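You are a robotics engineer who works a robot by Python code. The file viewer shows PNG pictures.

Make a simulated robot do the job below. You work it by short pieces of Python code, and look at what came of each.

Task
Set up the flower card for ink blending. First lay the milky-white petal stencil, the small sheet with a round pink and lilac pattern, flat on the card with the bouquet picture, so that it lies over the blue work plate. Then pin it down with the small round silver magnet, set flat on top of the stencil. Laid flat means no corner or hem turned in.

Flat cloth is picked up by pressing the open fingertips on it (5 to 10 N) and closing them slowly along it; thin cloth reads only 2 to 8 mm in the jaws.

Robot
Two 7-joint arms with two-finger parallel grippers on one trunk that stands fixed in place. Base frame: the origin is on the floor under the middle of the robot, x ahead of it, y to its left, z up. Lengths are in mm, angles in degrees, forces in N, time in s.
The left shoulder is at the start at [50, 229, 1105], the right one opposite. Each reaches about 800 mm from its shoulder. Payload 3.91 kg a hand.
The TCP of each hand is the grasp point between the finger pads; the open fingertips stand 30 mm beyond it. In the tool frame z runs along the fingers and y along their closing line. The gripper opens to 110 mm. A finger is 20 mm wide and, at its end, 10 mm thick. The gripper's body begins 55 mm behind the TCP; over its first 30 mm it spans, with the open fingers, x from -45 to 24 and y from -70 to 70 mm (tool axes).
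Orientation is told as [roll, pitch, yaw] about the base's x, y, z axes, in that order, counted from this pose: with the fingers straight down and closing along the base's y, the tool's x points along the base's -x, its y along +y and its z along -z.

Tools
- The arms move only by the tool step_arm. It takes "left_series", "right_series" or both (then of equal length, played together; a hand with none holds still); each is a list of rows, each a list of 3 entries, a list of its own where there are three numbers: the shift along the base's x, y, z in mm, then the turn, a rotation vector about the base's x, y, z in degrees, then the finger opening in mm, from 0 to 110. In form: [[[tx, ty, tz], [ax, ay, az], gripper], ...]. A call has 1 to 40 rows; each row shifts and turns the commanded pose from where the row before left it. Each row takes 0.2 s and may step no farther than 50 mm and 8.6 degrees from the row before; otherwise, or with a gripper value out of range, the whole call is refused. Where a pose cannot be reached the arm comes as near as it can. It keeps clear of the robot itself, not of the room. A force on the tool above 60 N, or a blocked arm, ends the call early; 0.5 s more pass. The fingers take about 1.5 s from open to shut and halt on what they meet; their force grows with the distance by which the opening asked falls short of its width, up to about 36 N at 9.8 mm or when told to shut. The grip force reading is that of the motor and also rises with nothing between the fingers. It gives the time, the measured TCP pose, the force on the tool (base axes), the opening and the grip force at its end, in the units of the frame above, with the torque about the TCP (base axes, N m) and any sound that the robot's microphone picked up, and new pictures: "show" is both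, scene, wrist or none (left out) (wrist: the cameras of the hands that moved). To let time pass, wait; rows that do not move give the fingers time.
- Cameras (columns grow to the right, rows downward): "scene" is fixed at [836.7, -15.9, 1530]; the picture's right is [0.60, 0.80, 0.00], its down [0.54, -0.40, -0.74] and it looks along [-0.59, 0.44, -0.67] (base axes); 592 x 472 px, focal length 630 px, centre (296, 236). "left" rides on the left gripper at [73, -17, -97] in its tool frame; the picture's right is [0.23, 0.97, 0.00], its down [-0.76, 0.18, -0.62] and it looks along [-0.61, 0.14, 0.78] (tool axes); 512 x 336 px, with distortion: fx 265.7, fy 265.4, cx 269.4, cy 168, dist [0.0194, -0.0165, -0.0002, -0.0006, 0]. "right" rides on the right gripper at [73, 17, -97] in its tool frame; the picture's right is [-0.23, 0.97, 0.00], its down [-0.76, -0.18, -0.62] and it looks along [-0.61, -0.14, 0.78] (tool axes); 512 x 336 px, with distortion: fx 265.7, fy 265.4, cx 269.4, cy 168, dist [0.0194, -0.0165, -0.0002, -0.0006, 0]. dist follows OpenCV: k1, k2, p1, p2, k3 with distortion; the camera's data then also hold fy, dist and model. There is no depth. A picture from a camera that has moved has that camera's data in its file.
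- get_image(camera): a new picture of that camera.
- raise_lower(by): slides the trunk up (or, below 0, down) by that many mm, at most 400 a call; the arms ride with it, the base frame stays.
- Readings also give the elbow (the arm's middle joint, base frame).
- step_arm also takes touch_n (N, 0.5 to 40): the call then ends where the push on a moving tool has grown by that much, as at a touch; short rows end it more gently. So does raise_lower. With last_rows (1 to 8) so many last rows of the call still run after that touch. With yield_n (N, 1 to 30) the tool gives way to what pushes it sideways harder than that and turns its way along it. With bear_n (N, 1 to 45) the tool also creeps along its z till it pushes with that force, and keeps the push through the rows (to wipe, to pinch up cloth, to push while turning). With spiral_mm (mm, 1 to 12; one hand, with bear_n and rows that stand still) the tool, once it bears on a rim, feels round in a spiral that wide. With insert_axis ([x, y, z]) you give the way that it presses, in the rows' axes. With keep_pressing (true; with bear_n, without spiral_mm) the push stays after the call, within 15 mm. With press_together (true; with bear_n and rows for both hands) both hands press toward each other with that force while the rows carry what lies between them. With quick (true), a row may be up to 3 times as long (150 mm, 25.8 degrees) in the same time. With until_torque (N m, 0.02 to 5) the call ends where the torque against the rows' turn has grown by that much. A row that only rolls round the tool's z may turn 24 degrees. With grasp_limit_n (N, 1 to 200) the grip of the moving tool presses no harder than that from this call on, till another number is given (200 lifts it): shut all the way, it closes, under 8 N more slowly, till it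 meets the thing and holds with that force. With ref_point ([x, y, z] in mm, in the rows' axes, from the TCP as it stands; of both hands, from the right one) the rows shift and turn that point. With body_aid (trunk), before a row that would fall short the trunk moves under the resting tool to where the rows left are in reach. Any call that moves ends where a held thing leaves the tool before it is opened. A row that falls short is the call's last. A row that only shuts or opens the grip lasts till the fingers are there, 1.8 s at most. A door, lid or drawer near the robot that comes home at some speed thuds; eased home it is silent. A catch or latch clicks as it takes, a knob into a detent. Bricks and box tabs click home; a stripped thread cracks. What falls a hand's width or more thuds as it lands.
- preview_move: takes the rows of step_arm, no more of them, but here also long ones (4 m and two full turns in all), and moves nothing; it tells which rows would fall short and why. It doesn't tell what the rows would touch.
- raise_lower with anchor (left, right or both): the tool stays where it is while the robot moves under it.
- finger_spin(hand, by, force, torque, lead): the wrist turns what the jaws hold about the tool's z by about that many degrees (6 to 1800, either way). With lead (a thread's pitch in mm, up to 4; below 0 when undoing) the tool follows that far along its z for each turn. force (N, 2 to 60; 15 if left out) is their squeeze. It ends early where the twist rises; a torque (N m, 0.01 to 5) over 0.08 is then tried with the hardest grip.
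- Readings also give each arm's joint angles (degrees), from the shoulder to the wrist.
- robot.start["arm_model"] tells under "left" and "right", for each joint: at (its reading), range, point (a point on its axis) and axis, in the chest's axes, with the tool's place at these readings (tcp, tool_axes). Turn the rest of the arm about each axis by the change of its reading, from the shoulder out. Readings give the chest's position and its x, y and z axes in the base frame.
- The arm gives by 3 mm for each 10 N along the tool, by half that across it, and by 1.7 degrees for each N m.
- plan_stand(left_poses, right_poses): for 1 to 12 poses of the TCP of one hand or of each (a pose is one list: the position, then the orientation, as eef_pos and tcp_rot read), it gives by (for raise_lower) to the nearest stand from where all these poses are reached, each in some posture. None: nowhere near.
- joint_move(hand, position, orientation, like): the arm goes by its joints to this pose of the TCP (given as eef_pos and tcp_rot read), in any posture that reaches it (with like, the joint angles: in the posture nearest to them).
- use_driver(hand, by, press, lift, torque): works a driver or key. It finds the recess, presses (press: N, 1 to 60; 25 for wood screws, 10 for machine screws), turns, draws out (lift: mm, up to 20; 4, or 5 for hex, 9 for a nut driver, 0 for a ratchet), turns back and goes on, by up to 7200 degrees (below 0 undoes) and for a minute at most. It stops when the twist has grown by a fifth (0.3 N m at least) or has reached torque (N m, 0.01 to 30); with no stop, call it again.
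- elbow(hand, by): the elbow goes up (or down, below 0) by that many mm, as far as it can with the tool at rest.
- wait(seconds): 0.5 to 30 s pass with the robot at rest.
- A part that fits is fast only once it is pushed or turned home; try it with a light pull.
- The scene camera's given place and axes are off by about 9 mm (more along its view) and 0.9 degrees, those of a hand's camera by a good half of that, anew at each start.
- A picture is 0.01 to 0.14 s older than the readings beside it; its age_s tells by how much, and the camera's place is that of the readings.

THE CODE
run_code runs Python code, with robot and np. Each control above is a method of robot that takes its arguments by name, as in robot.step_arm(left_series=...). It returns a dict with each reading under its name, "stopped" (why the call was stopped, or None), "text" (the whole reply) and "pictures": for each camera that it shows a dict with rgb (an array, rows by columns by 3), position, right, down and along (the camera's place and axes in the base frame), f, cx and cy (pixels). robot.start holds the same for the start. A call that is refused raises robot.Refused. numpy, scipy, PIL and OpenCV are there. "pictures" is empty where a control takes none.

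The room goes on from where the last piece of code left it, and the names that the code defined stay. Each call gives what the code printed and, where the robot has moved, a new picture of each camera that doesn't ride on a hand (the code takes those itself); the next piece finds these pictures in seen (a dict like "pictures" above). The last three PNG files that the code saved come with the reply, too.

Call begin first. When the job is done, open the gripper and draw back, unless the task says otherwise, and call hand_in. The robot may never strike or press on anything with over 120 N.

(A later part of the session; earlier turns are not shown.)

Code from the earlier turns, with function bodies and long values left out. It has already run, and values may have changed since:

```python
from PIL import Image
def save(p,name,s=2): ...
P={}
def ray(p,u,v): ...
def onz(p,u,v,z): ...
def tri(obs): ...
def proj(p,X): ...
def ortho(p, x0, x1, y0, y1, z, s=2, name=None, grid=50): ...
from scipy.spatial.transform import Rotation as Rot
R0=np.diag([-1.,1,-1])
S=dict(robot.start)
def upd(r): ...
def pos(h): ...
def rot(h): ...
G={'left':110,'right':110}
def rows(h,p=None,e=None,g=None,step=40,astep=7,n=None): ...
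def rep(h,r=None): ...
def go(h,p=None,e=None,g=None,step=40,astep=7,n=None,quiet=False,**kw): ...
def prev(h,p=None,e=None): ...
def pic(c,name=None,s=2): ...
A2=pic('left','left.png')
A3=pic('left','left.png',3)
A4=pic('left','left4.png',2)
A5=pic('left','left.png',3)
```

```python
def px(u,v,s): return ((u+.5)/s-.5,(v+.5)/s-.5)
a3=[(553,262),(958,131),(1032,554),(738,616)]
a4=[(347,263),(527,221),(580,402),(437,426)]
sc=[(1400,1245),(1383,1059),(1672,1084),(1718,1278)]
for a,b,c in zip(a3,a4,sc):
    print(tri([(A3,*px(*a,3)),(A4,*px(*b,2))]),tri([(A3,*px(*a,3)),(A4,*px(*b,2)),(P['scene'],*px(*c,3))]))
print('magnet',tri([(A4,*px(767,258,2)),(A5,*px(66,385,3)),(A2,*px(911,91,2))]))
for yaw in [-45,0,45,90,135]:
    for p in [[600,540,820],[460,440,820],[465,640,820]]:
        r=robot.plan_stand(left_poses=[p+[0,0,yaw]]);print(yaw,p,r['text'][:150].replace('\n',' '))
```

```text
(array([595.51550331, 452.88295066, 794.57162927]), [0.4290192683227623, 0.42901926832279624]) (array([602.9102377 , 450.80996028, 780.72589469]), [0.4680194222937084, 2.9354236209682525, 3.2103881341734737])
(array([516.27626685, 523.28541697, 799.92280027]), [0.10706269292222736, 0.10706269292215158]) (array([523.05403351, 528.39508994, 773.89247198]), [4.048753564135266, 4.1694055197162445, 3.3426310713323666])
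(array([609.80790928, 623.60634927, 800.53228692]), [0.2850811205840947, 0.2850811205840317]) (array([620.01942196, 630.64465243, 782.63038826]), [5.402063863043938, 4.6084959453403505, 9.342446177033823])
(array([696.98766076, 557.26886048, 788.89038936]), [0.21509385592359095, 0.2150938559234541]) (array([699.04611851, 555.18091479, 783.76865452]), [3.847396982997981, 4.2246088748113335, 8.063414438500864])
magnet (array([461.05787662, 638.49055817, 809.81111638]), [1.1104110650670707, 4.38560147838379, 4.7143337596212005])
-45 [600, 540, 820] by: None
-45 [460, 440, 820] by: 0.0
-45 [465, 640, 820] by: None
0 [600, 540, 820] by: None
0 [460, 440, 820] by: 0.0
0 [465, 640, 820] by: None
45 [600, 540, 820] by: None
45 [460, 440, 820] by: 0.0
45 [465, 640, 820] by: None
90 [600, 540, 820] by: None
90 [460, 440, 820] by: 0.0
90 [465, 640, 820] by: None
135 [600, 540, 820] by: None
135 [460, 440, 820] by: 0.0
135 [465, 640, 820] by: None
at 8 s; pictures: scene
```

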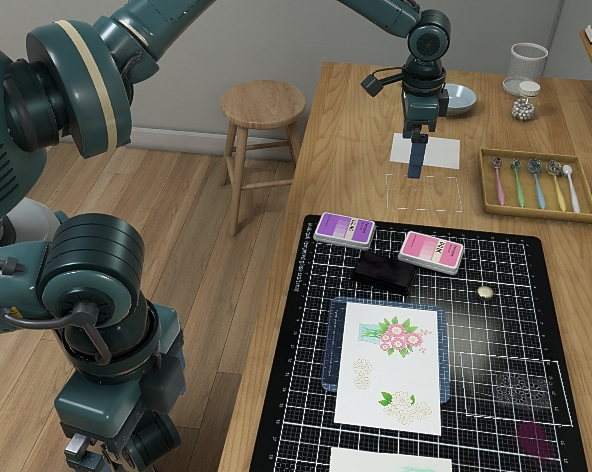

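```python
from scipy.optimize import least_squares
AM=robot.start['arm_model']
def fk(h,q,cz=1105.):
    m=AM[h];R=np.eye(3);t=np.zeros(3);pts=[]
    for i in range(7):
        a=np.array(m['axis'][i]);a/=np.linalg.norm(a);p=np.array(m['point'][i])
        pts.append(R@p+t+[0,0,cz])
        Ri=Rot.from_rotvec(a*np.radians(q[i]-m['at'][i])).as_matrix()
        t=t+R@(p-Ri@p);R=R@Ri
    return R@np.array(m['tcp'])+t+[0,0,cz],R@np.array(m['tool_axes']).T,np.array(pts)
print(fk('left',S['left_joint angles'])[:2],pos('left'))
def E(yaw,tilt=0,roll=0):
    # lean: fingertips point outward (along yaw direction) by tilt
    return [roll,-tilt,yaw]
def ik(h,p,e,cz,q0):
    Rt=Rot.from_euler('xyz',e,degrees=True).as_matrix()@R0
    rg=np.array(AM[h]['range']);mid=rg.mean(1);hw=(rg[:,1]-rg[:,0])/2
    def f(q):
        P_,R_,_=fk(h,q,cz)
        return np.r_[P_-p,Rot.from_matrix(R_@Rt.T).as_rotvec(degrees=True)*5,0.3*((q-mid)/hw)**3]
    s=least_squares(f,np.clip(q0,rg[:,0]+1,rg[:,1]-1),bounds=(rg[:,0],rg[:,1]))
    return s.x,np.linalg.norm(s.fun[:6]),fk(h,s.x,cz)[2][3]
np.set_printoptions(precision=1,suppress=True,linewidth=160)
for cz in [1105,1020,950]:
  for p,e in [([577,510,825],E(46,0)),([577,510,825],E(46,8)),([605,540,825],E(46,15)),([461,638,825],E(46,0)),([420,420,830],E(46,0))]:
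    q,er,el=ik('left',np.array(p,float),e,cz,[80,40,-60,50,70,-90,0]); print(cz,p,e,q,round(er,2),el)
```

```text
(array([230.44116265, 692.90173603, 930.24607939]), array([[-0.6378477 , -0.77014761, -0.0049128 ],
       [-0.77013944,  0.63786516, -0.0038684 ],
       [ 0.00611314,  0.00131699, -0.99998087]])) [230.8 693.2 929.6]
1105 [577, 510, 825] [0, 0, 46] [ 76.3  39.7 -73.4  25.3  78.5 -83.8  30.7] 0.0 [ 294.9  412.4 1051.2]
1105 [577, 510, 825] [0, -8, 46] [ 74.   48.4 -76.3  44.7  76.  -77.8  42.4] 0.0 [ 263.2  447.9 1049. ]
1105 [605, 540, 825] [0, -15, 46] [ 72.7  42.4 -67.6  32.3  65.6 -72.6  35.8] 0.0 [ 282.8  424.3 1040.7]
1105 [461, 638, 825] [0, 0, 46] [ 70.1  63.4 -73.7  40.1  85.6 -82.2  21.7] 0.0 [ 198.4  497.7 1057.1]
1105 [420, 420, 830] [0, 0, 46] [ 67.3  75.1 -78.4  99.4  82.6 -80.7  70.3] 0.0 [ 142.3  523.6 1070.8]
1020 [577, 510, 825] [0, 0, 46] [ 87.7  43.8 -84.3  32.2  85.6 -90.8  34.2] 0.0 [ 287.3  429.3 1012.4]
1020 [577, 510, 825] [0, -8, 46] [ 86.9  51.1 -84.8  48.8  81.2 -85.   43.7] 0.0 [ 259.8  457.9 1010.3]
1020 [605, 540, 825] [0, -15, 46] [ 84.2  46.4 -77.5  38.3  71.8 -80.1  38. ] 0.0 [ 277.3  439.9 1001.3]
1020 [461, 638, 825] [0, 0, 46] [ 86.3  66.6 -84.3  44.5  87.3 -90.6  23.7] 0.0 [ 190.9  505.7 1012.9]
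1020 [420, 420, 830] [0, 0, 46] [ 86.6  77.  -86.1 101.7  89.4 -90.8  70.6] 0.0 [ 138.9  526.6 1016.1]
950 [577, 510, 825] [0, 0, 46] [ 96.8  42.1 -89.1  28.9  87.7 -97.   32.7] 0.0 [291.7 421.9 979. ]
950 [577, 510, 825] [0, -8, 46] [ 97.3  50.1 -90.6  46.9  84.6 -91.   42.4] 0.0 [262.4 454.1 977.1]
950 [605, 540, 825] [0, -15, 46] [ 93.9  45.5 -82.9  36.3  74.7 -86.   36.2] 0.0 [280.8 436.1 968.4]
950 [461, 638, 825] [0, 0, 46] [ 99.8  65.3 -91.8  42.3  87.4 -97.9  22.7] 0.0 [195.7 502.2 974.7]
950 [420, 420, 830] [0, 0, 46] [103.4  75.9 -93.2 100.2  95.  -99.1  70.6] 0.0 [142.5 524.8 970.9]
at 8 s; pictures: none, as the robot has not moved
```

```python
r=go('right',[430,-20,1060],[0,0,35])
r=go('left',[400,480,1030],[0,0,46])
q,er,el=ik('left',np.array([400,480,1030.]),E(46),1105,[80,70,-80,90,80,-90,60]);print(q,er,el,S['left_joint angles'])
r=upd(robot.joint_move(hand='left',position=[400,480,1030],orientation=[0,0,46],like=list(map(float,q))));print(r['text'])
```

```text
right t 9.6 pos [428.1, -19.4, 1059.7] rot [-0.2, 0.0, 35.1] F [0.1, -0.3, -1.2] T [0.01, -0.02, 0.04] w 109.8 ff 0.1 stop None
left t 11.6 pos [397.6, 480.0, 1029.2] rot [0.1, 0.2, 46.3] F [-0.2, 0.0, -0.7] T [-0.01, -0.01, -0.05] w 110.1 ff 0.0 stop None
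[ 110.2   80.3  -92.3   93.9   94.7 -107.3   60.3] 0.0003804614810926885 [ 117.9  531.1 1129.2] [-11.4, 132.2, -5.9, 94.2, 132.1, -71.5, 45.4]
t: 16.2
left_eef_pos: [400.5, 479.4, 1028.5]
left_tcp_rot: [0.0, -0.1, 45.9]
left_force: [-0.3, -0.5, -1.0]
left_ft_torque: [0.04, -0.02, -0.01]
left_width: 110.1
left_finger_force: 0.1
left_joint angles: [101.5, 80.4, -83.2, 94.2, 93.3, -108.0, 60.3]
left_elbow: [118.5, 530.1, 1123.6]
right_eef_pos: [428.2, -19.7, 1059.3]
right_tcp_rot: [-0.2, 0.1, 35.1]
right_force: [-1.0, -0.3, -0.9]
right_ft_torque: [-0.03, -0.01, 0.01]
right_width: 109.8
right_finger_force: 0.0
right_joint angles: [104.2, 16.9, -82.3, 91.2, 104.1, -101.4, 41.6]
right_elbow: [343.4, -300.1, 1187.5]
trunk travel left (down, up): [-325.0, 178.0]
chest position: [-0.4, -0.2, 1108.1]
chest axes: [[1.0, 0.0, 0.0005], [0.0, 1.0, 0.0002], [-0.0005, -0.0002, 1.0]]
at 16 s; pictures: scene
```

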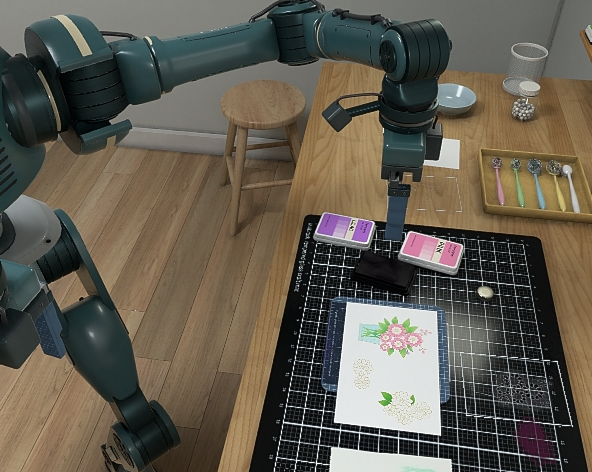

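```python
r=upd(robot.raise_lower(by=-60));rep('left');print(S['chest position'])
V=[]
V.append(pic('left','v0.png'))
go('left',[440,420,930],[0,0,46]); V.append(pic('left','v1.png'))
go('left',[530,470,900],[0,0,46]); V.append(pic('left','v2.png'))
print(S['left_joint angles'],S['left_elbow'],S['chest position'])
```

```text
left t 17.6 pos [400.2, 480.5, 970.0] rot [-0.1, -0.1, 45.9] F [-0.6, 0.4, -0.5] T [0.0, 0.02, 0.0] w 110.1 ff 0.0 stop None
[-0.7, -0.2, 1055.4]
left t 18.6 pos [439.1, 418.7, 930.5] rot [0.0, -0.1, 45.9] F [-0.7, 0.0, 0.0] T [0.0, 0.02, 0.0] w 110.1 ff 0.1 stop None
left t 19.8 pos [531.2, 470.5, 896.6] rot [0.2, 0.2, 46.1] F [0.0, 0.7, -0.4] T [0.02, -0.01, 0.0] w 110.1 ff 0.0 stop None
[93.0, 57.9, -88.6, 63.6, 89.8, -94.4, 51.7] [233.4, 481.8, 1065.2] [-0.6, -0.3, 1055.4]
at 20 s; pictures: scene, v0.png, v1.png, v2.png
```

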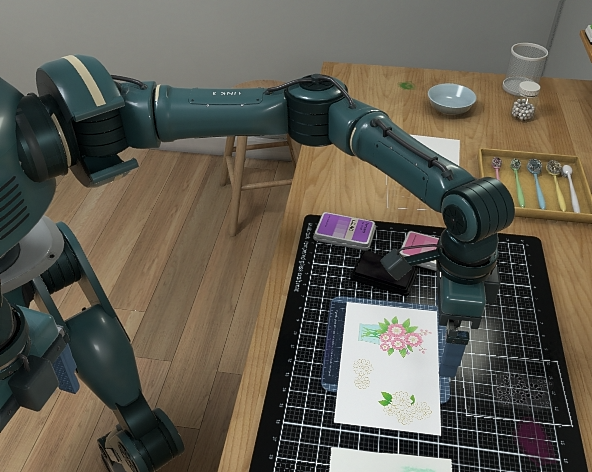

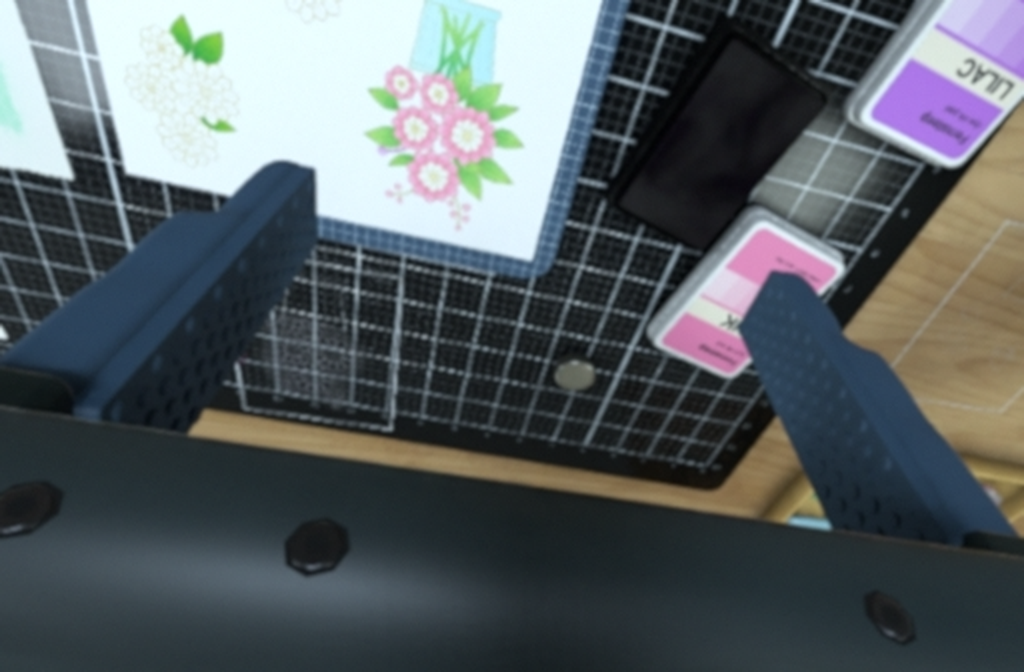

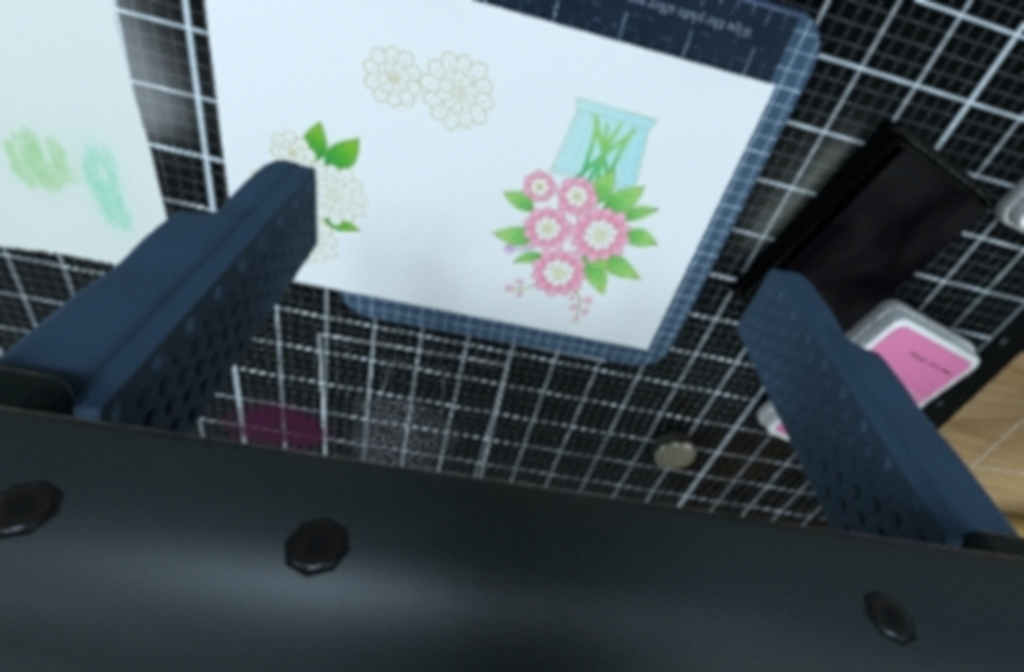

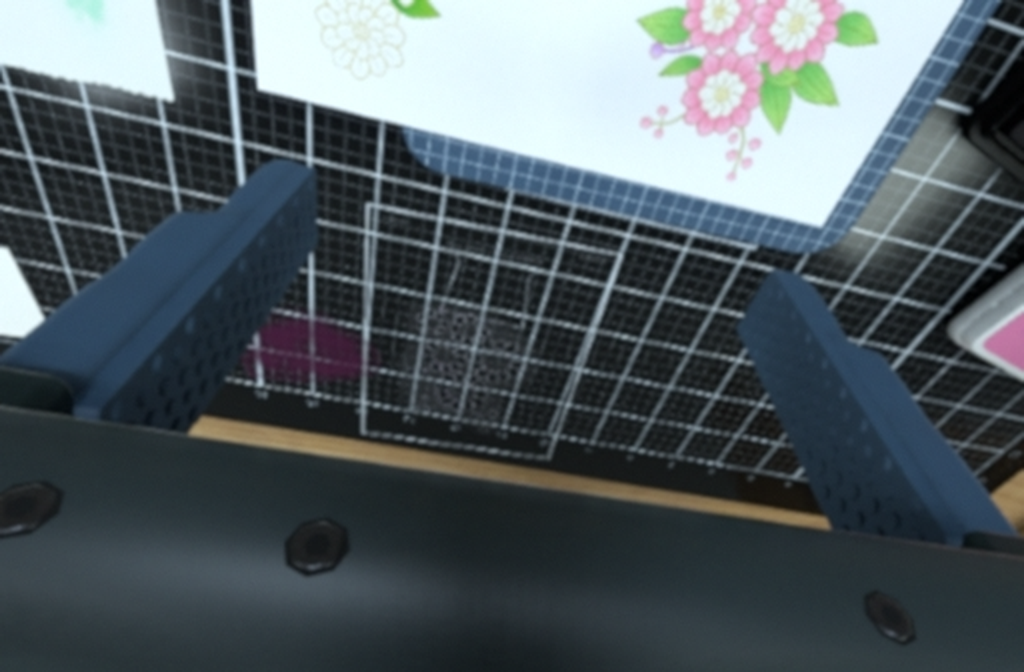

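```python
go('left',[508,572,880],[0,0,46],g=0); 
go('left',[508,572,850],[0,0,46],g=0); 
V.append(pic('left','v3.png'))
r=go('left',[508,572,805],[0,0,46],n=22,touch_n=3)
r=upd(robot.wait(seconds=0.5));rep('left')
```

```text
left t 21.1 pos [508.6, 571.7, 880.2] rot [-0.1, 0.1, 45.8] F [0.8, -0.3, -0.1] T [-0.02, 0.01, 0.02] w 17.8 ff 0.0 stop None
left t 21.9 pos [506.9, 571.7, 850.2] rot [-0.1, 0.1, 46.4] F [-0.2, 0.2, 0.2] T [0.02, -0.01, -0.02] w 0.0 ff 21.3 stop None
left t 26.2 pos [508.0, 571.6, 816.6] rot [0.1, -0.3, 46.0] F [1.1, 0.4, 0.6] T [0.02, 0.01, 0.01] w 0.0 ff 20.5 stop stopped in row 19 (left hand): the force on the tool changed by as much as was asked; the commanded pose now lies on the row's line, as far along as the tool got
left t 26.7 pos [507.9, 571.6, 816.6] rot [0.1, -0.3, 46.0] F [-0.2, 0.0, 0.0] T [-0.01, -0.03, 0.02] w 0.0 ff 21.0 stop None
at 27 s; pictures: scene, v3.png
```

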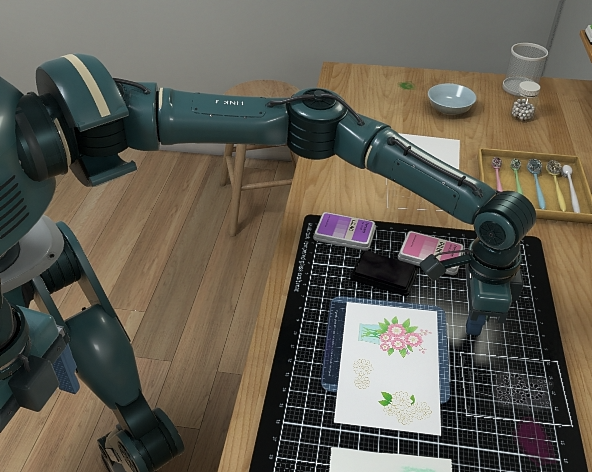

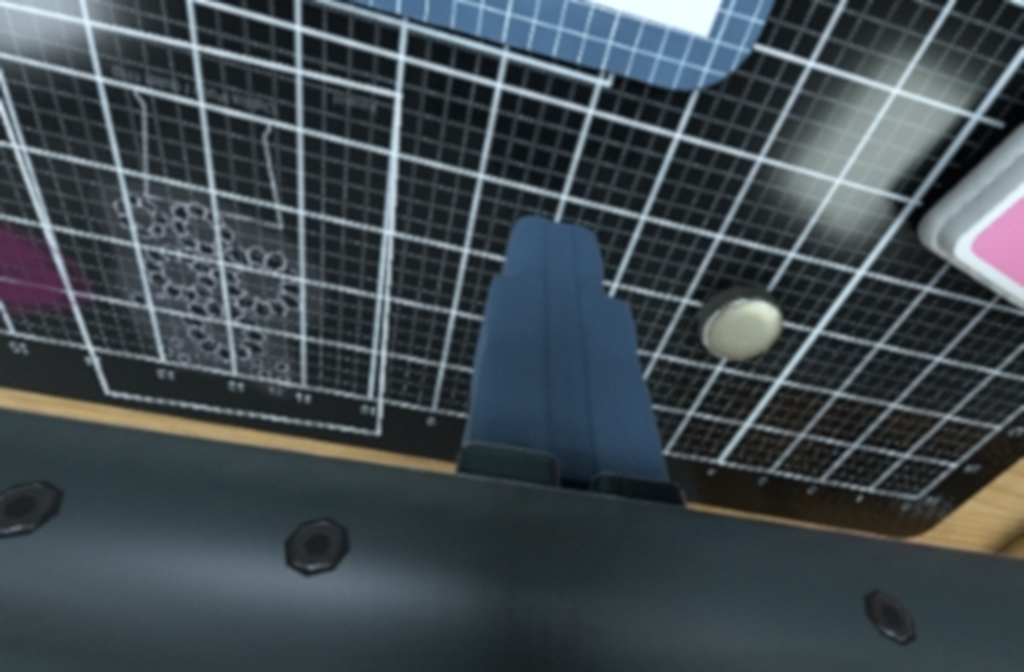

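```python
for i in range(3):
    r=upd(robot.step_arm(left_series=[[[0,0,-.7],[0,0,0],0]]+[[[0,0,0],[0,0,0],0]]*3));rep('left')
    if S['left_force'][2]>4: break
T0=pic('left','t0.png'); T0s=pic('scene'); T0pos=pos('left')
go('left',[508,572,880],[0,0,46],g=0)
```

```text
left t 27.6 pos [507.9, 571.6, 816.5] rot [0.1, -0.3, 46.0] F [0.0, 0.7, 2.3] T [-0.05, 0.01, 0.06] w 0.0 ff 21.1 stop None
left t 28.5 pos [507.9, 571.6, 816.5] rot [0.0, -0.3, 46.0] F [-0.3, 0.3, 4.5] T [-0.08, -0.02, 0.0] w 0.0 ff 21.4 stop None
left t 29.3 pos [507.8, 571.5, 877.2] rot [0.0, 0.3, 46.0] F [-0.3, 0.2, 0.9] T [0.02, -0.03, 0.01] w 0.0 ff 21.1 stop None
at 29 s; pictures: scene, t0.png
```

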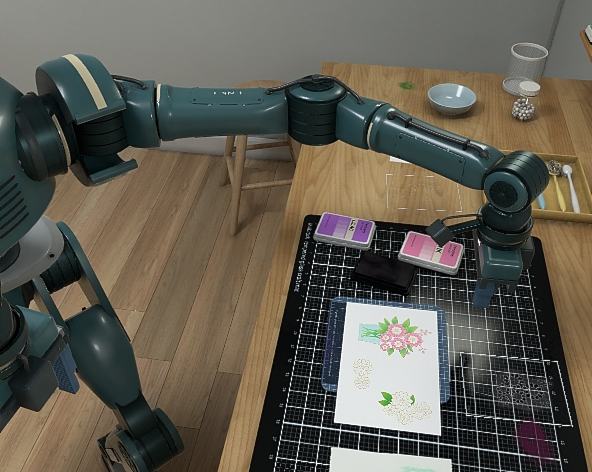

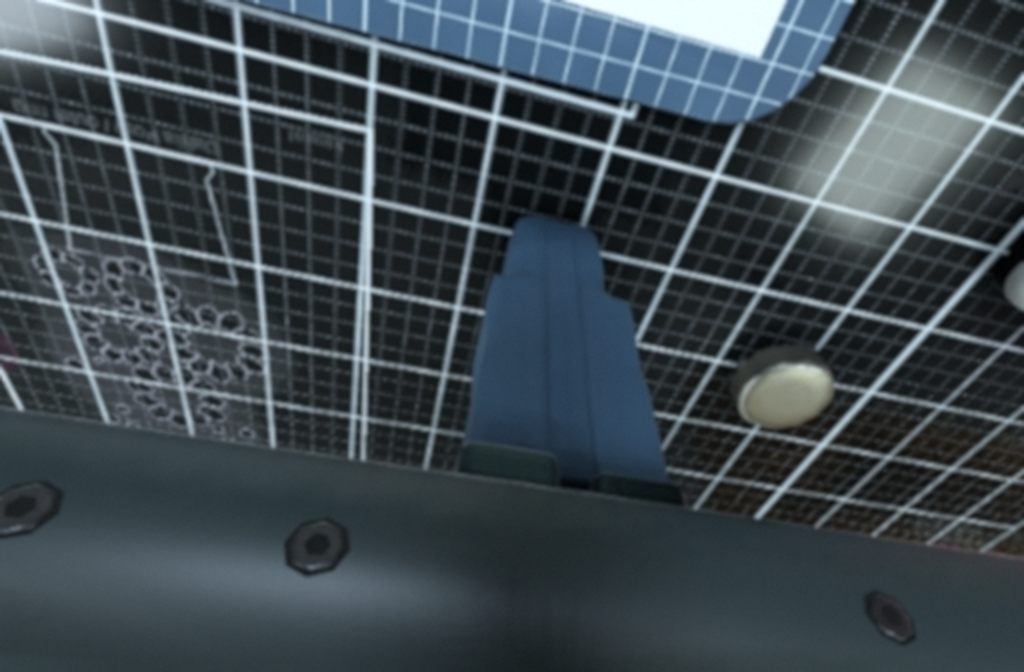

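```python
def corr(p,c):
    q=dict(p);M=np.array([p['right'],p['down'],p['along']]).T
    M2=M@Rot.from_rotvec(np.radians(c[3:6])).as_matrix()
    q['position']=np.array(p['position'])+M@c[:3];q['right'],q['down'],q['along']=M2.T
    return q
L0=P['left']
OB={'sNR':[(A3,553,262,3),(A4,347,263,2),(V[2],369,205,2)],
'sNL':[(A3,958,131,3),(A4,527,221,2),(V[2],621,254,2),(V[3],397,95,2),(T0,369,130,2)],
'sFL':[(A3,1032,554,3),(A4,580,402,2),(V[0],392,430,2),(V[2],550,458,2),(V[3],379,433,2)],
'sFR':[(A3,738,616,3),(A4,437,426,2),(V[0],245,407,2),(V[2],363,433,2),(V[3],108,393,2)],
'cFL':[(A2,768,41,2),(A4,663,132,2),(V[0],532,261,2),(V[1],647,349,2),(V[2],823,226,2),(V[3],712,37,2),(T0,762,58,2),(L0,678,364,2)],
'cFR':[(A2,498,264,2),(A3,335,164,3),(V[0],125,173,2),(V[2],258,89,2),(L0,470,450,2)],
'cNL':[(V[1],773,84,2),(L0,595,232,2)],
'cNR':[(A2,333,117,2),(L0,367,357,2)],
'mag':[(A2,911,91,2),(A4,767,258,2),(A5,66,385,3),(V[0],574,375,2),(V[1],675,455,2),(V[3],742,329,2),(T0,785,395,2)]}
names=list(OB)
X0=np.array([tri([(p,*px(u,v,s)) for p,u,v,s in OB[k]])[0] for k in names])
def f(x):
    c=x[:6];X=x[6:].reshape(-1,3);res=[]
    for k,Xk in zip(names,X):
        for p,u,v,s in OB[k]: res+=list(proj(corr(p,c),Xk)[0]-px(u,v,s))
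        if k[0]=='s': res.append((Xk[2]-787)/.5)
    res+=[(X[6,2]-X[4,2])/.5,(X[7,2]-X[5,2])/1]
    return np.r_[res,c[:3]/4,c[3:]/.5]
s=least_squares(f,np.r_[np.zeros(6),X0.ravel()],loss='soft_l1')
CL=s.x[:6];XX=dict(zip(names,s.x[6:].reshape(-1,3)))
np.set_printoptions(precision=2,suppress=True,linewidth=160)
print(CL,np.sqrt(np.mean(s.fun**2)));[print(k,v) for k,v in XX.items()]
for a,b in [('sNR','sNL'),('sFR','sFL'),('sNR','sFR'),('sNL','sFL'),('cNL','cFL'),('cNR','cFR'),('cFR','cFL')]:
    d=XX[b]-XX[a];print(a,b,np.linalg.norm(d),np.degrees(np.arctan2(d[1],d[0])))
ortho(corr(V[1],CL),320,640,280,600,790,3.4,'o1.png');
ortho(corr(V[3],CL),420,720,420,720,787,3.6,'o2.png');
```

```text
[-0.27  1.35 11.86  0.29 -0.02 -0.65] 0.7512307632558634
sNR [602.65 456.51 787.05]
sNL [524.19 527.42 786.97]
sFL [617.99 629.71 787.  ]
sFR [696.21 558.06 787.  ]
cFL [448.42 554.05 793.67]
cFR [603.49 405.   792.32]
cNL [352.57 452.52 793.61]
cNR [506.69 305.82 792.21]
mag [467.82 642.96 795.97]
sNR sNL 105.75014077102927 137.89625655689017
sFR sFL 106.08191883322945 137.5107621240114
sNR sFR 138.07732535978872 47.343003535532596
sNL sFL 138.7882445261022 47.48183143734089
cNL cFL 139.62807249336433 46.64782760652446
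cNR cFR 138.58075775638432 45.695399800764584
cFR cFL 215.0864616455766 136.13255582263264
at 29 s; pictures: o1.png, o2.png
```

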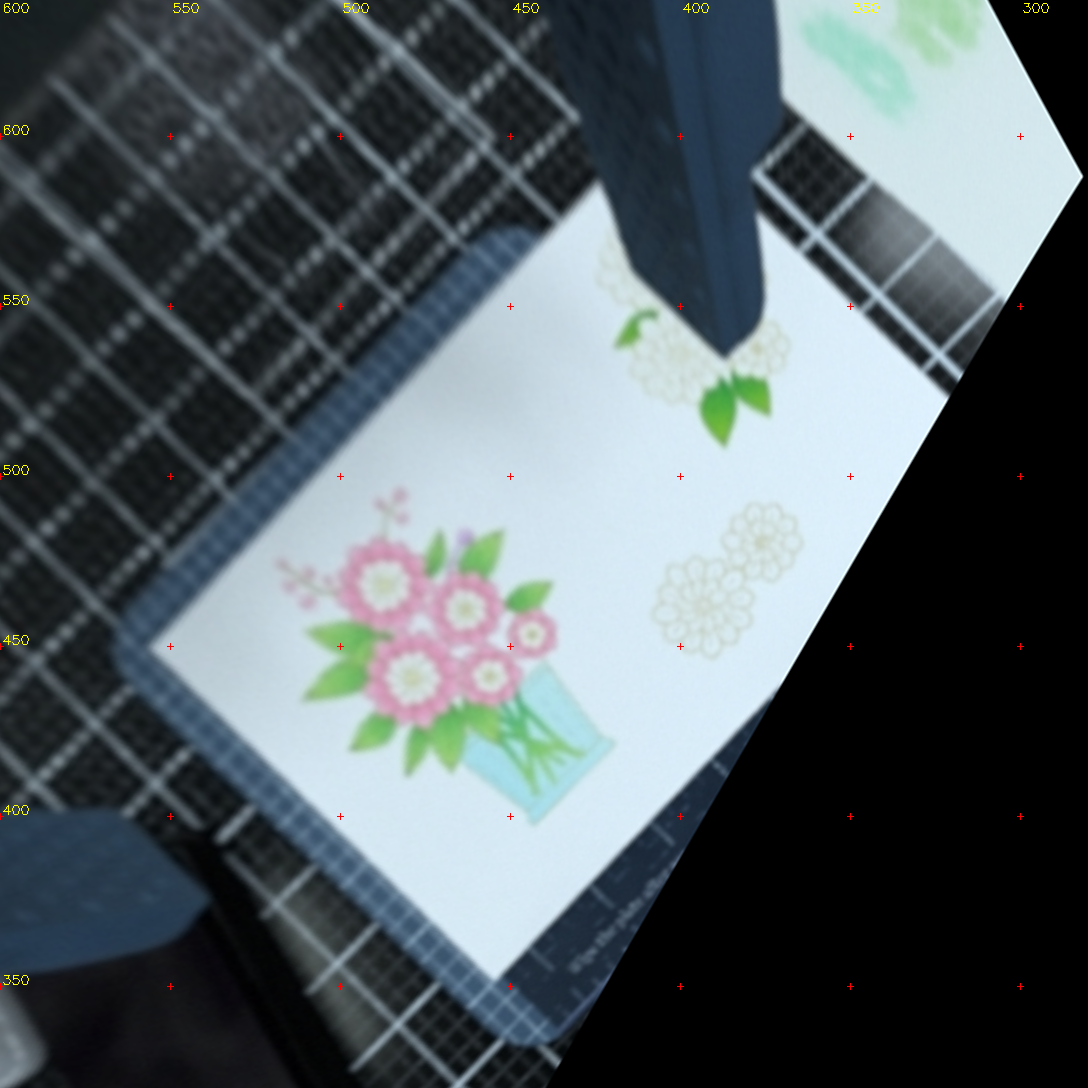

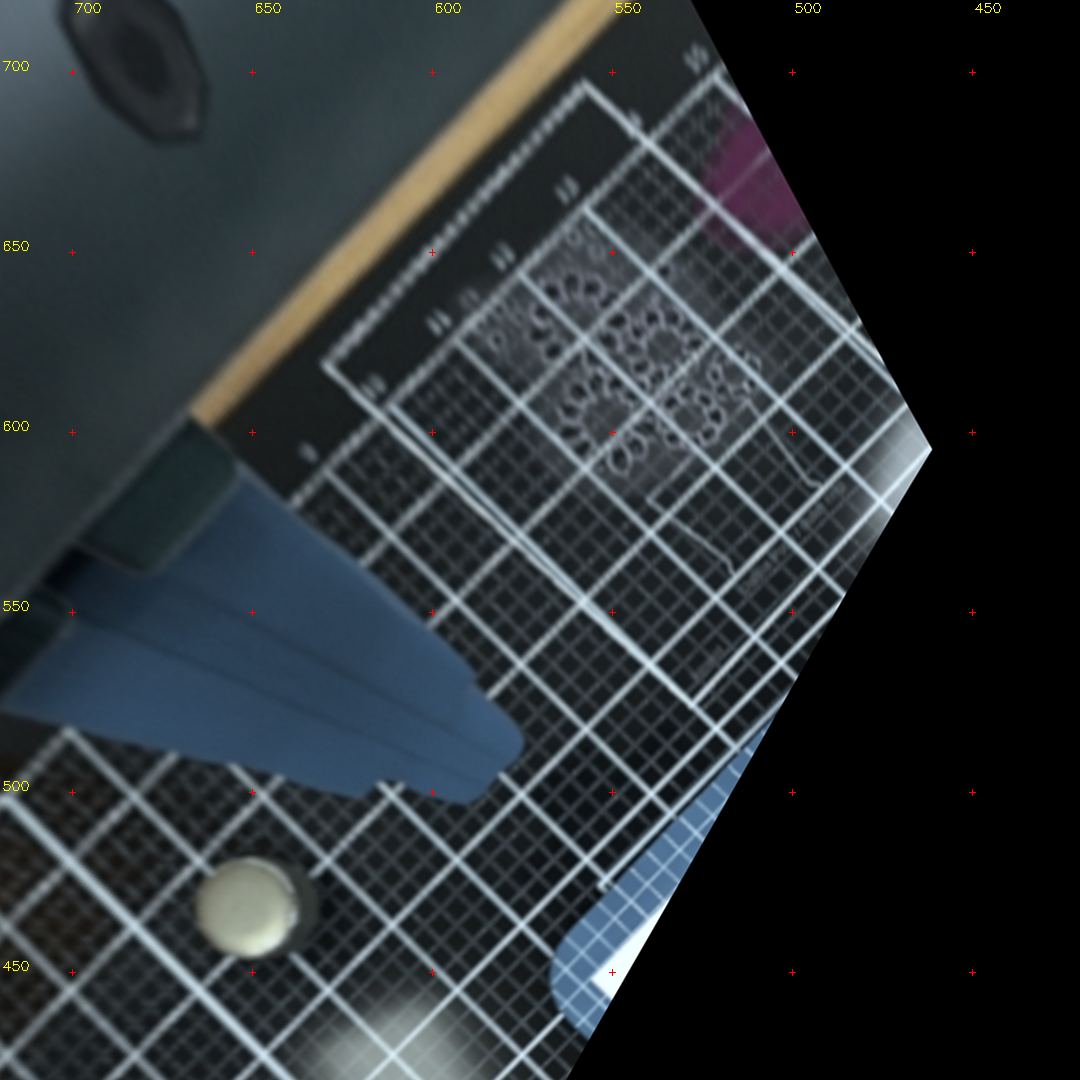

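```python
us=np.array([np.cos(np.radians(47.4)),np.sin(np.radians(47.4)),0]);vs=np.array([-us[1],us[0],0])
nm=(XX['sNR']+XX['sNL'])/2
tilt=7
zt=np.sin(np.radians(tilt))*us+np.array([0,0,-np.cos(np.radians(tilt))])
tip=nm+40*us; tip[2]=788.5
pg=tip-30*zt;print(pg)
print(ik('left',pg,E(47.4,tilt),1055,S['left_joint angles']))
prev('left',pg+[0,0,-3],E(47.4,tilt))
go('left',pg+[0,0,45],E(47.4,tilt),g=56,step=25)
go('left',pg+[0,0,12],E(47.4,tilt),g=56,step=15)
print(S['left_joint angles'],S['left_elbow'],S['chest position'])
B=pic('left','left.png')
```

```text
[588.02 518.72 818.28]
(array([ 80.71,  45.37, -78.52,  37.01,  77.82, -82.25,  38.93]), np.float64(0.00015980178213376674), array([ 279.29,  435.88, 1021.53]))
every row is in reach
left t 30.6 pos [590.0, 519.7, 864.8] rot [0.2, -7.2, 47.2] F [0.0, 0.1, -0.1] T [0.03, 0.0, -0.01] w 55.6 ff 0.0 stop None
left t 31.6 pos [587.2, 518.9, 831.0] rot [0.2, -7.2, 47.2] F [0.2, -0.3, 1.0] T [-0.02, -0.03, 0.02] w 55.6 ff 0.1 stop None
[86.4, 46.2, -90.5, 37.8, 86.2, -80.7, 39.5] [281.5, 441.1, 1037.9] [-1.3, -0.2, 1053.2]
at 32 s; pictures: scene, left.png
```

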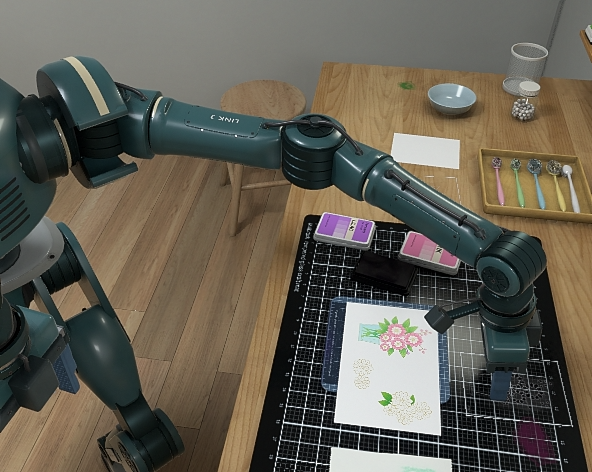

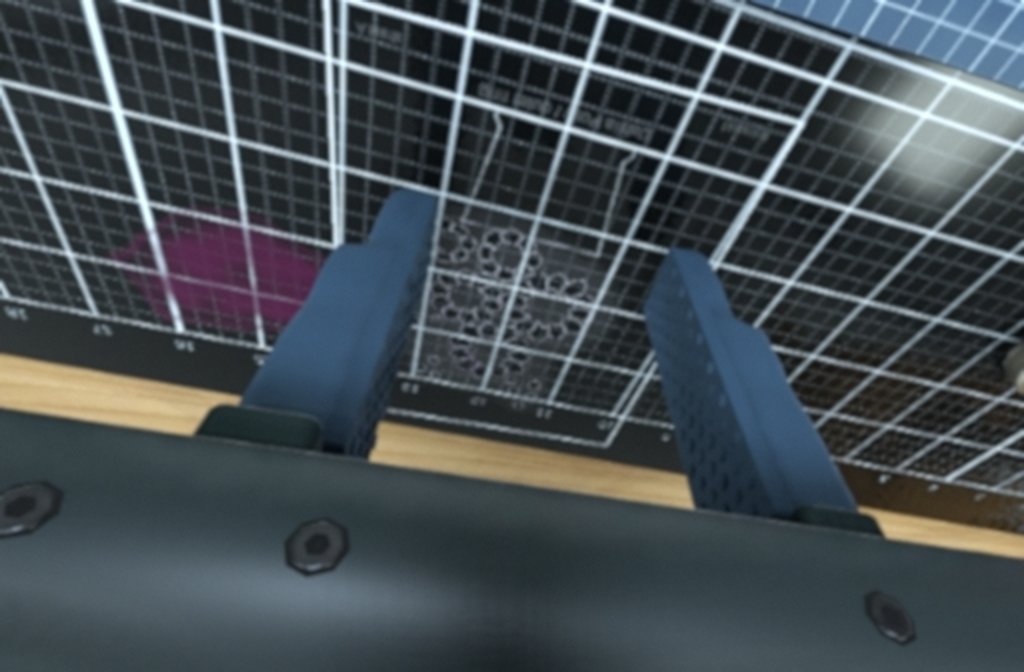

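```python
def crop(p,box,name,s=5):
    im=Image.fromarray(p['rgb']).crop(box);im.resize((im.width*s,im.height*s),Image.LANCZOS).save(name)
r=upd(robot.step_arm(left_series=[[[0,0,-1.5],[0,0,0],56]]*14,touch_n=3));rep('left')
ws=list(np.linspace(56,0,17)[1:])
r=upd(robot.step_arm(left_series=[[[0,0,0],[0,0,0],56]]*5+[[[0,0,0],[0,0,0],float(w)] for w in ws]+[[[0,0,0],[0,0,0],0]]*3,bear_n=7));G['left']=0;rep('left')
print(r['text'][:400])
B=pic('left','left.png');crop(pic('scene'),(300,250,592,472),'sc.png')
```

```text
left t 34.3 pos [586.7, 519.4, 819.1] rot [0.2, -7.2, 47.2] F [-0.8, 0.1, 0.7] T [0.01, 0.0, -0.02] w 55.6 ff 0.0 stop stopped in row 11 (left hand): the force on the tool changed by as much as was asked; the commanded pose now lies on the row's line, as far along as the tool got
left t 44.4 pos [587.1, 520.5, 818.6] rot [-0.2, -7.4, 47.6] F [-0.8, 0.3, 7.7] T [-0.02, 0.03, -0.04] w 0.0 ff 2.1 stop None
t: 44.4
left_eef_pos: [587.1, 520.5, 818.6]
left_tcp_rot: [-0.2, -7.4, 47.6]
left_force: [-0.8, 0.3, 7.7]
left_mean force: [-0.77, 0.66, 6.99]
left_ft_torque: [-0.02, 0.03, -0.04]
left_width: 0.0
left_finger_force: 2.1
left_joint angles: [84.6, 45.8, -89.6, 37.0, 86.0, -79.3, 39.4]
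left_elbow: [279.7, 437.5, 1032.6]
right_eef_pos: [427.7, -19.3, 1000.1]
right_tcp_rot: [-0.1, 0.1, 35.1]
right_force
at 44 s; pictures: scene, left.png, sc.png
```

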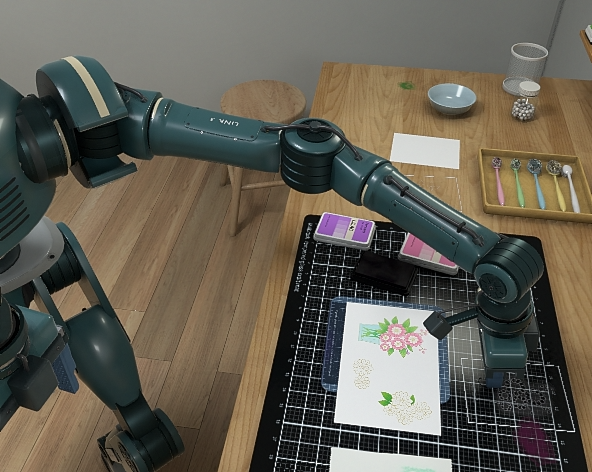

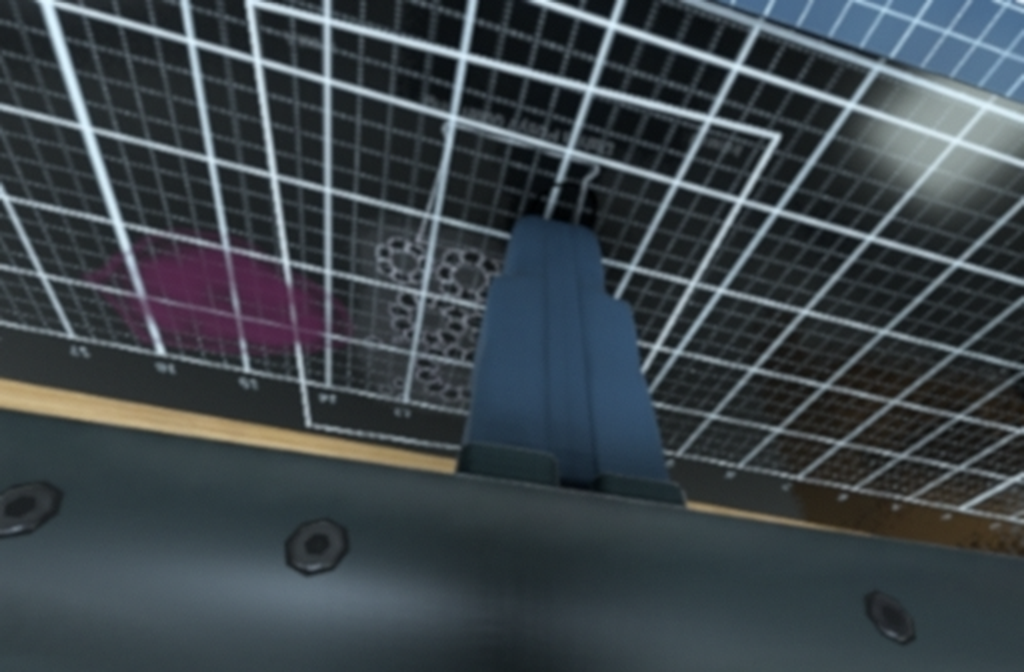

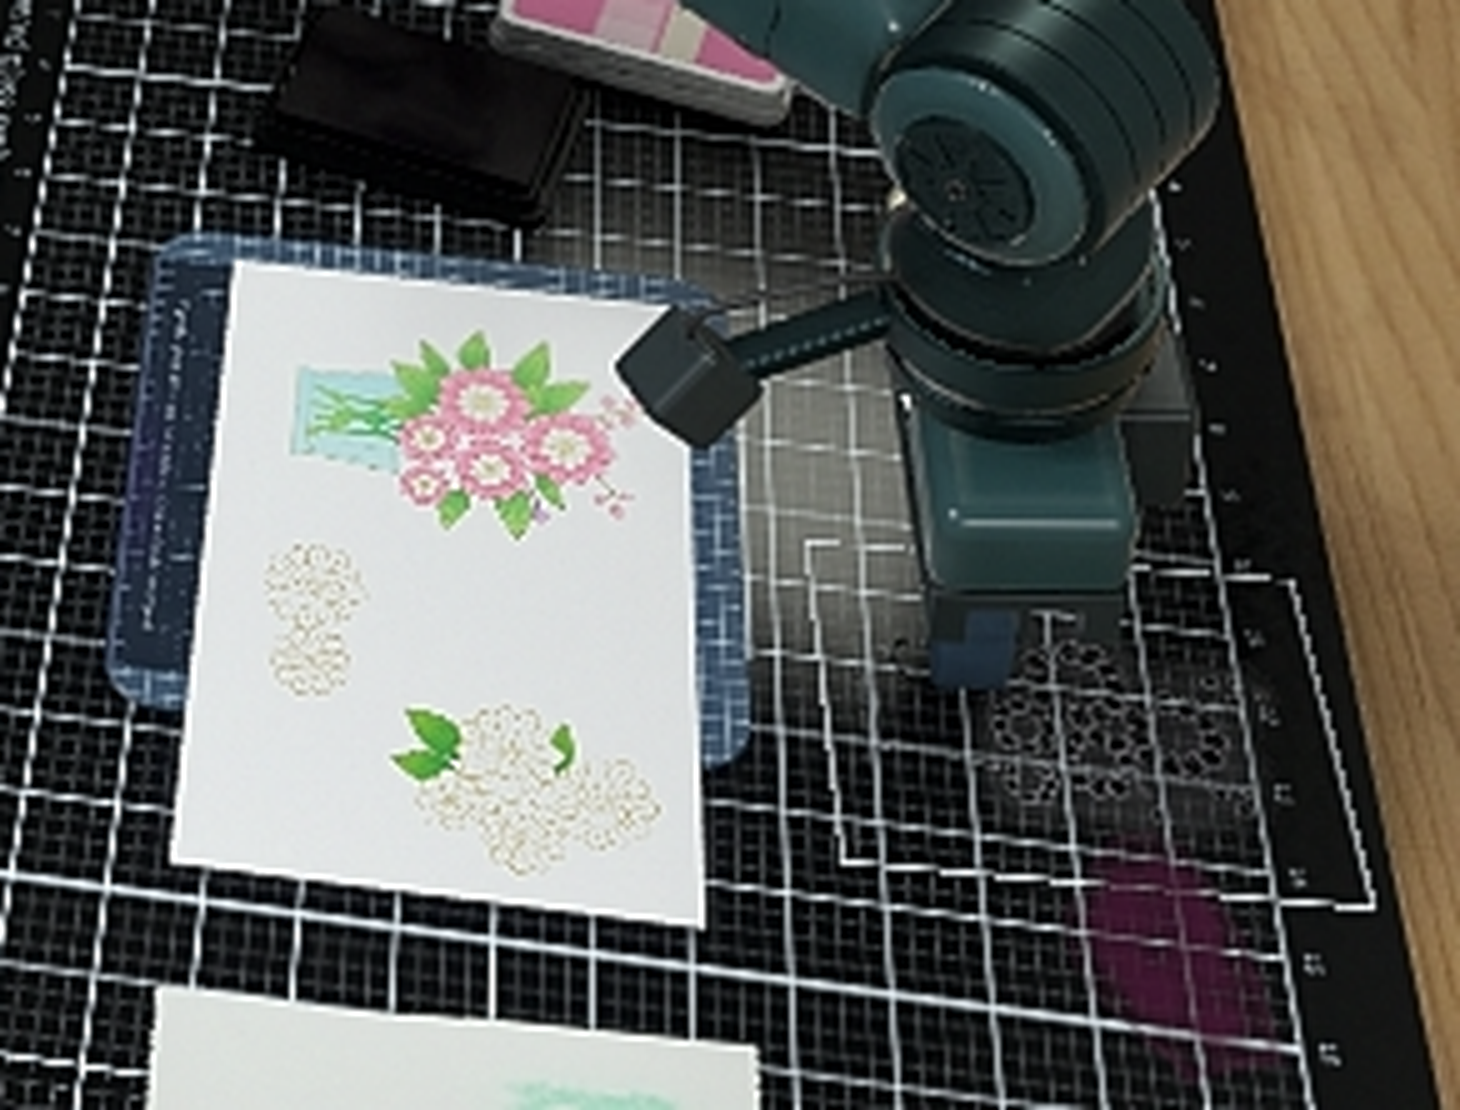

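```python
go('left',pos('left')+[0,0,10],n=3)
go('left',pos('left')+np.array([0,0,25])-20*us,E(47.4,7),g=110,n=3)
r=upd(robot.wait(seconds=1))
B=pic('left','left.png');
ortho(corr(B,CL),490,730,420,660,787.5,4.5,'o1.png',grid=20);
```

```text
left t 45.3 pos [588.1, 519.0, 824.3] rot [-0.2, -7.3, 47.6] F [0.2, 0.1, 0.8] T [0.0, -0.02, 0.05] w 0.0 ff 2.2 stop None
left t 46.5 pos [573.0, 504.7, 849.9] rot [0.3, -6.5, 47.4] F [0.4, 0.6, 0.3] T [0.0, -0.02, 0.01] w 80.4 ff 1.1 stop None
at 48 s; pictures: scene, left.png, o1.png
```

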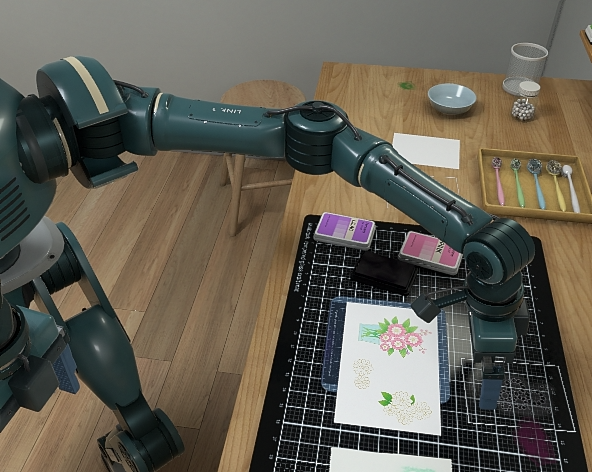

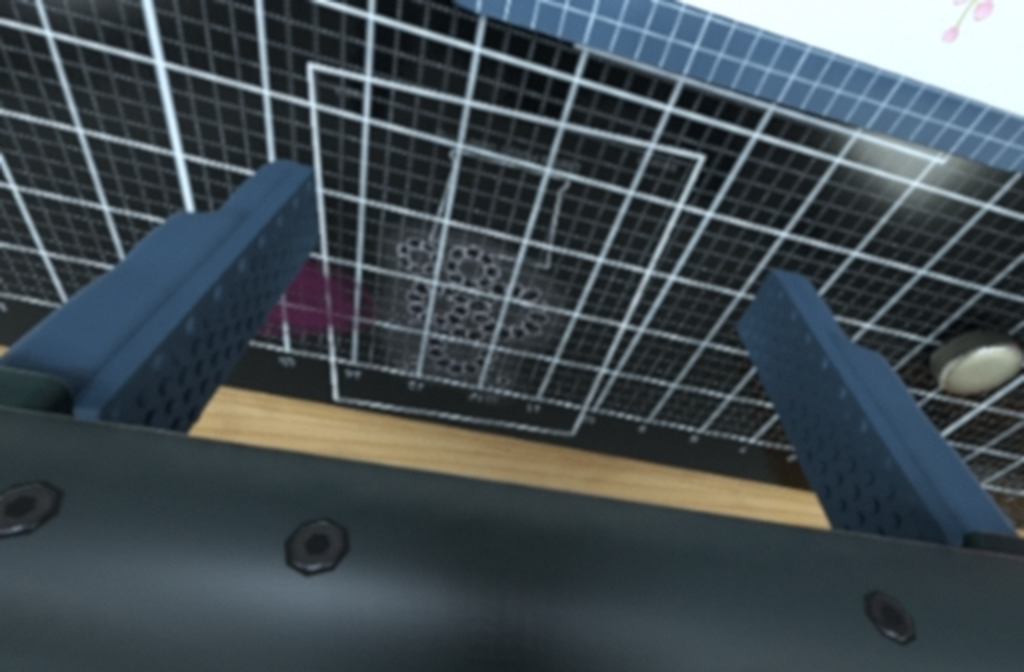

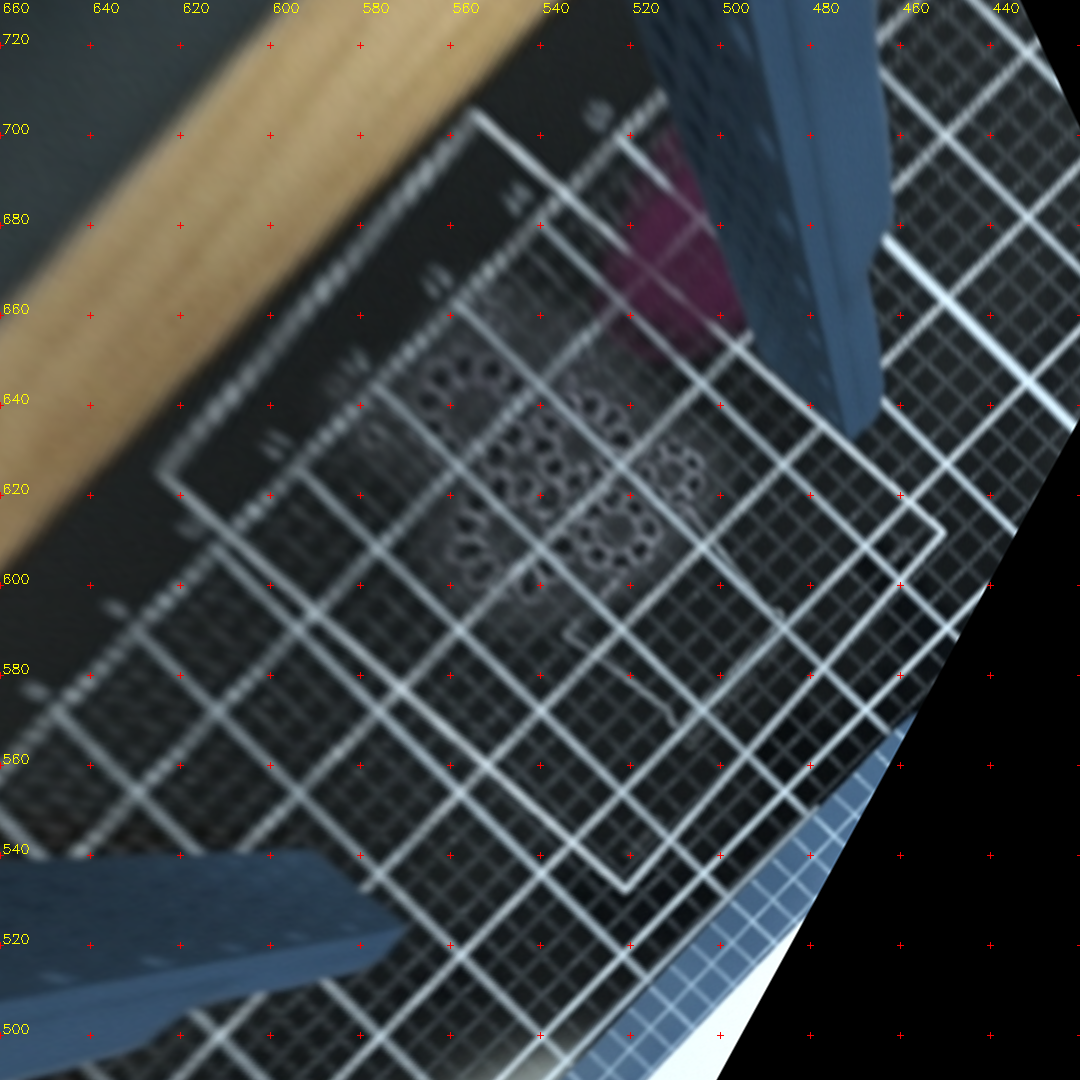

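```python
def uv(hd): 
    u=np.array([np.cos(np.radians(hd)),np.sin(np.radians(hd)),0]);return u,np.array([-u[1],u[0],0])
hd=48.3;us,vs=uv(hd)
nm=np.array([571.9,485.6,788.])
tilt=4
zt=np.sin(np.radians(tilt))*us+np.array([0,0,-np.cos(np.radians(tilt))])
pg=nm+25*us-30*zt;print(pg)
go('left',pg+[0,0,10],E(hd,tilt),g=84,step=15)
go('left',pg+[0,0,6],E(hd,tilt),g=84,n=2)
r=upd(robot.step_arm(left_series=[[[0,0,-1.],[0,0,0],84]]*12,touch_n=3));rep('left')
r=upd(robot.step_arm(left_series=[[[0,0,0],[0,0,0],84]]*6,bear_n=10,keep_pressing=True));rep('left')
print('roll torque',np.dot(S['left_ft_torque'],us))
B=pic('left','l0.png')
ws=list(np.linspace(84,60,8)[1:])
r=upd(robot.step_arm(left_series=[[[0,0,0],[0,0,0],84]]*3+[[[0,0,0],[0,0,0],float(w)] for w in ws],bear_n=10));G['left']=60;rep('left')
B=pic('left','left.png');crop(pic('scene'),(300,250,592,472),'sc.png')
```

```text
[587.14 502.7  817.93]
left t 48.6 pos [588.3, 502.3, 825.1] rot [0.1, -4.5, 48.2] F [0.3, -0.1, -0.9] T [0.02, 0.01, -0.01] w 83.9 ff 0.0 stop None
left t 49.3 pos [586.6, 502.6, 825.2] rot [0.1, -4.0, 48.2] F [-0.2, 0.1, 0.0] T [-0.01, 0.02, 0.01] w 83.9 ff 0.2 stop None
left t 52.2 pos [588.0, 503.1, 816.6] rot [0.1, -4.0, 48.2] F [0.2, 0.3, 0.9] T [-0.02, -0.02, -0.02] w 83.9 ff 0.1 stop stopped in row 12 (left hand): the force on the tool changed by as much as was asked; the commanded pose now lies on the row's line, as far along as the tool got
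left t 53.6 pos [588.3, 503.4, 816.6] rot [0.1, -3.9, 48.3] F [-2.2, -0.8, 10.1] T [-0.03, 0.2, 0.01] w 83.9 ff 0.0 stop None
roll torque 0.12937072581744746
left t 56.2 pos [587.0, 503.1, 818.7] rot [0.0, -3.9, 48.4] F [-1.3, 1.2, 10.2] T [0.04, 0.13, -0.06] w 61.1 ff 3.1 stop None
at 56 s; pictures: scene, l0.png, left.png, sc.png
```

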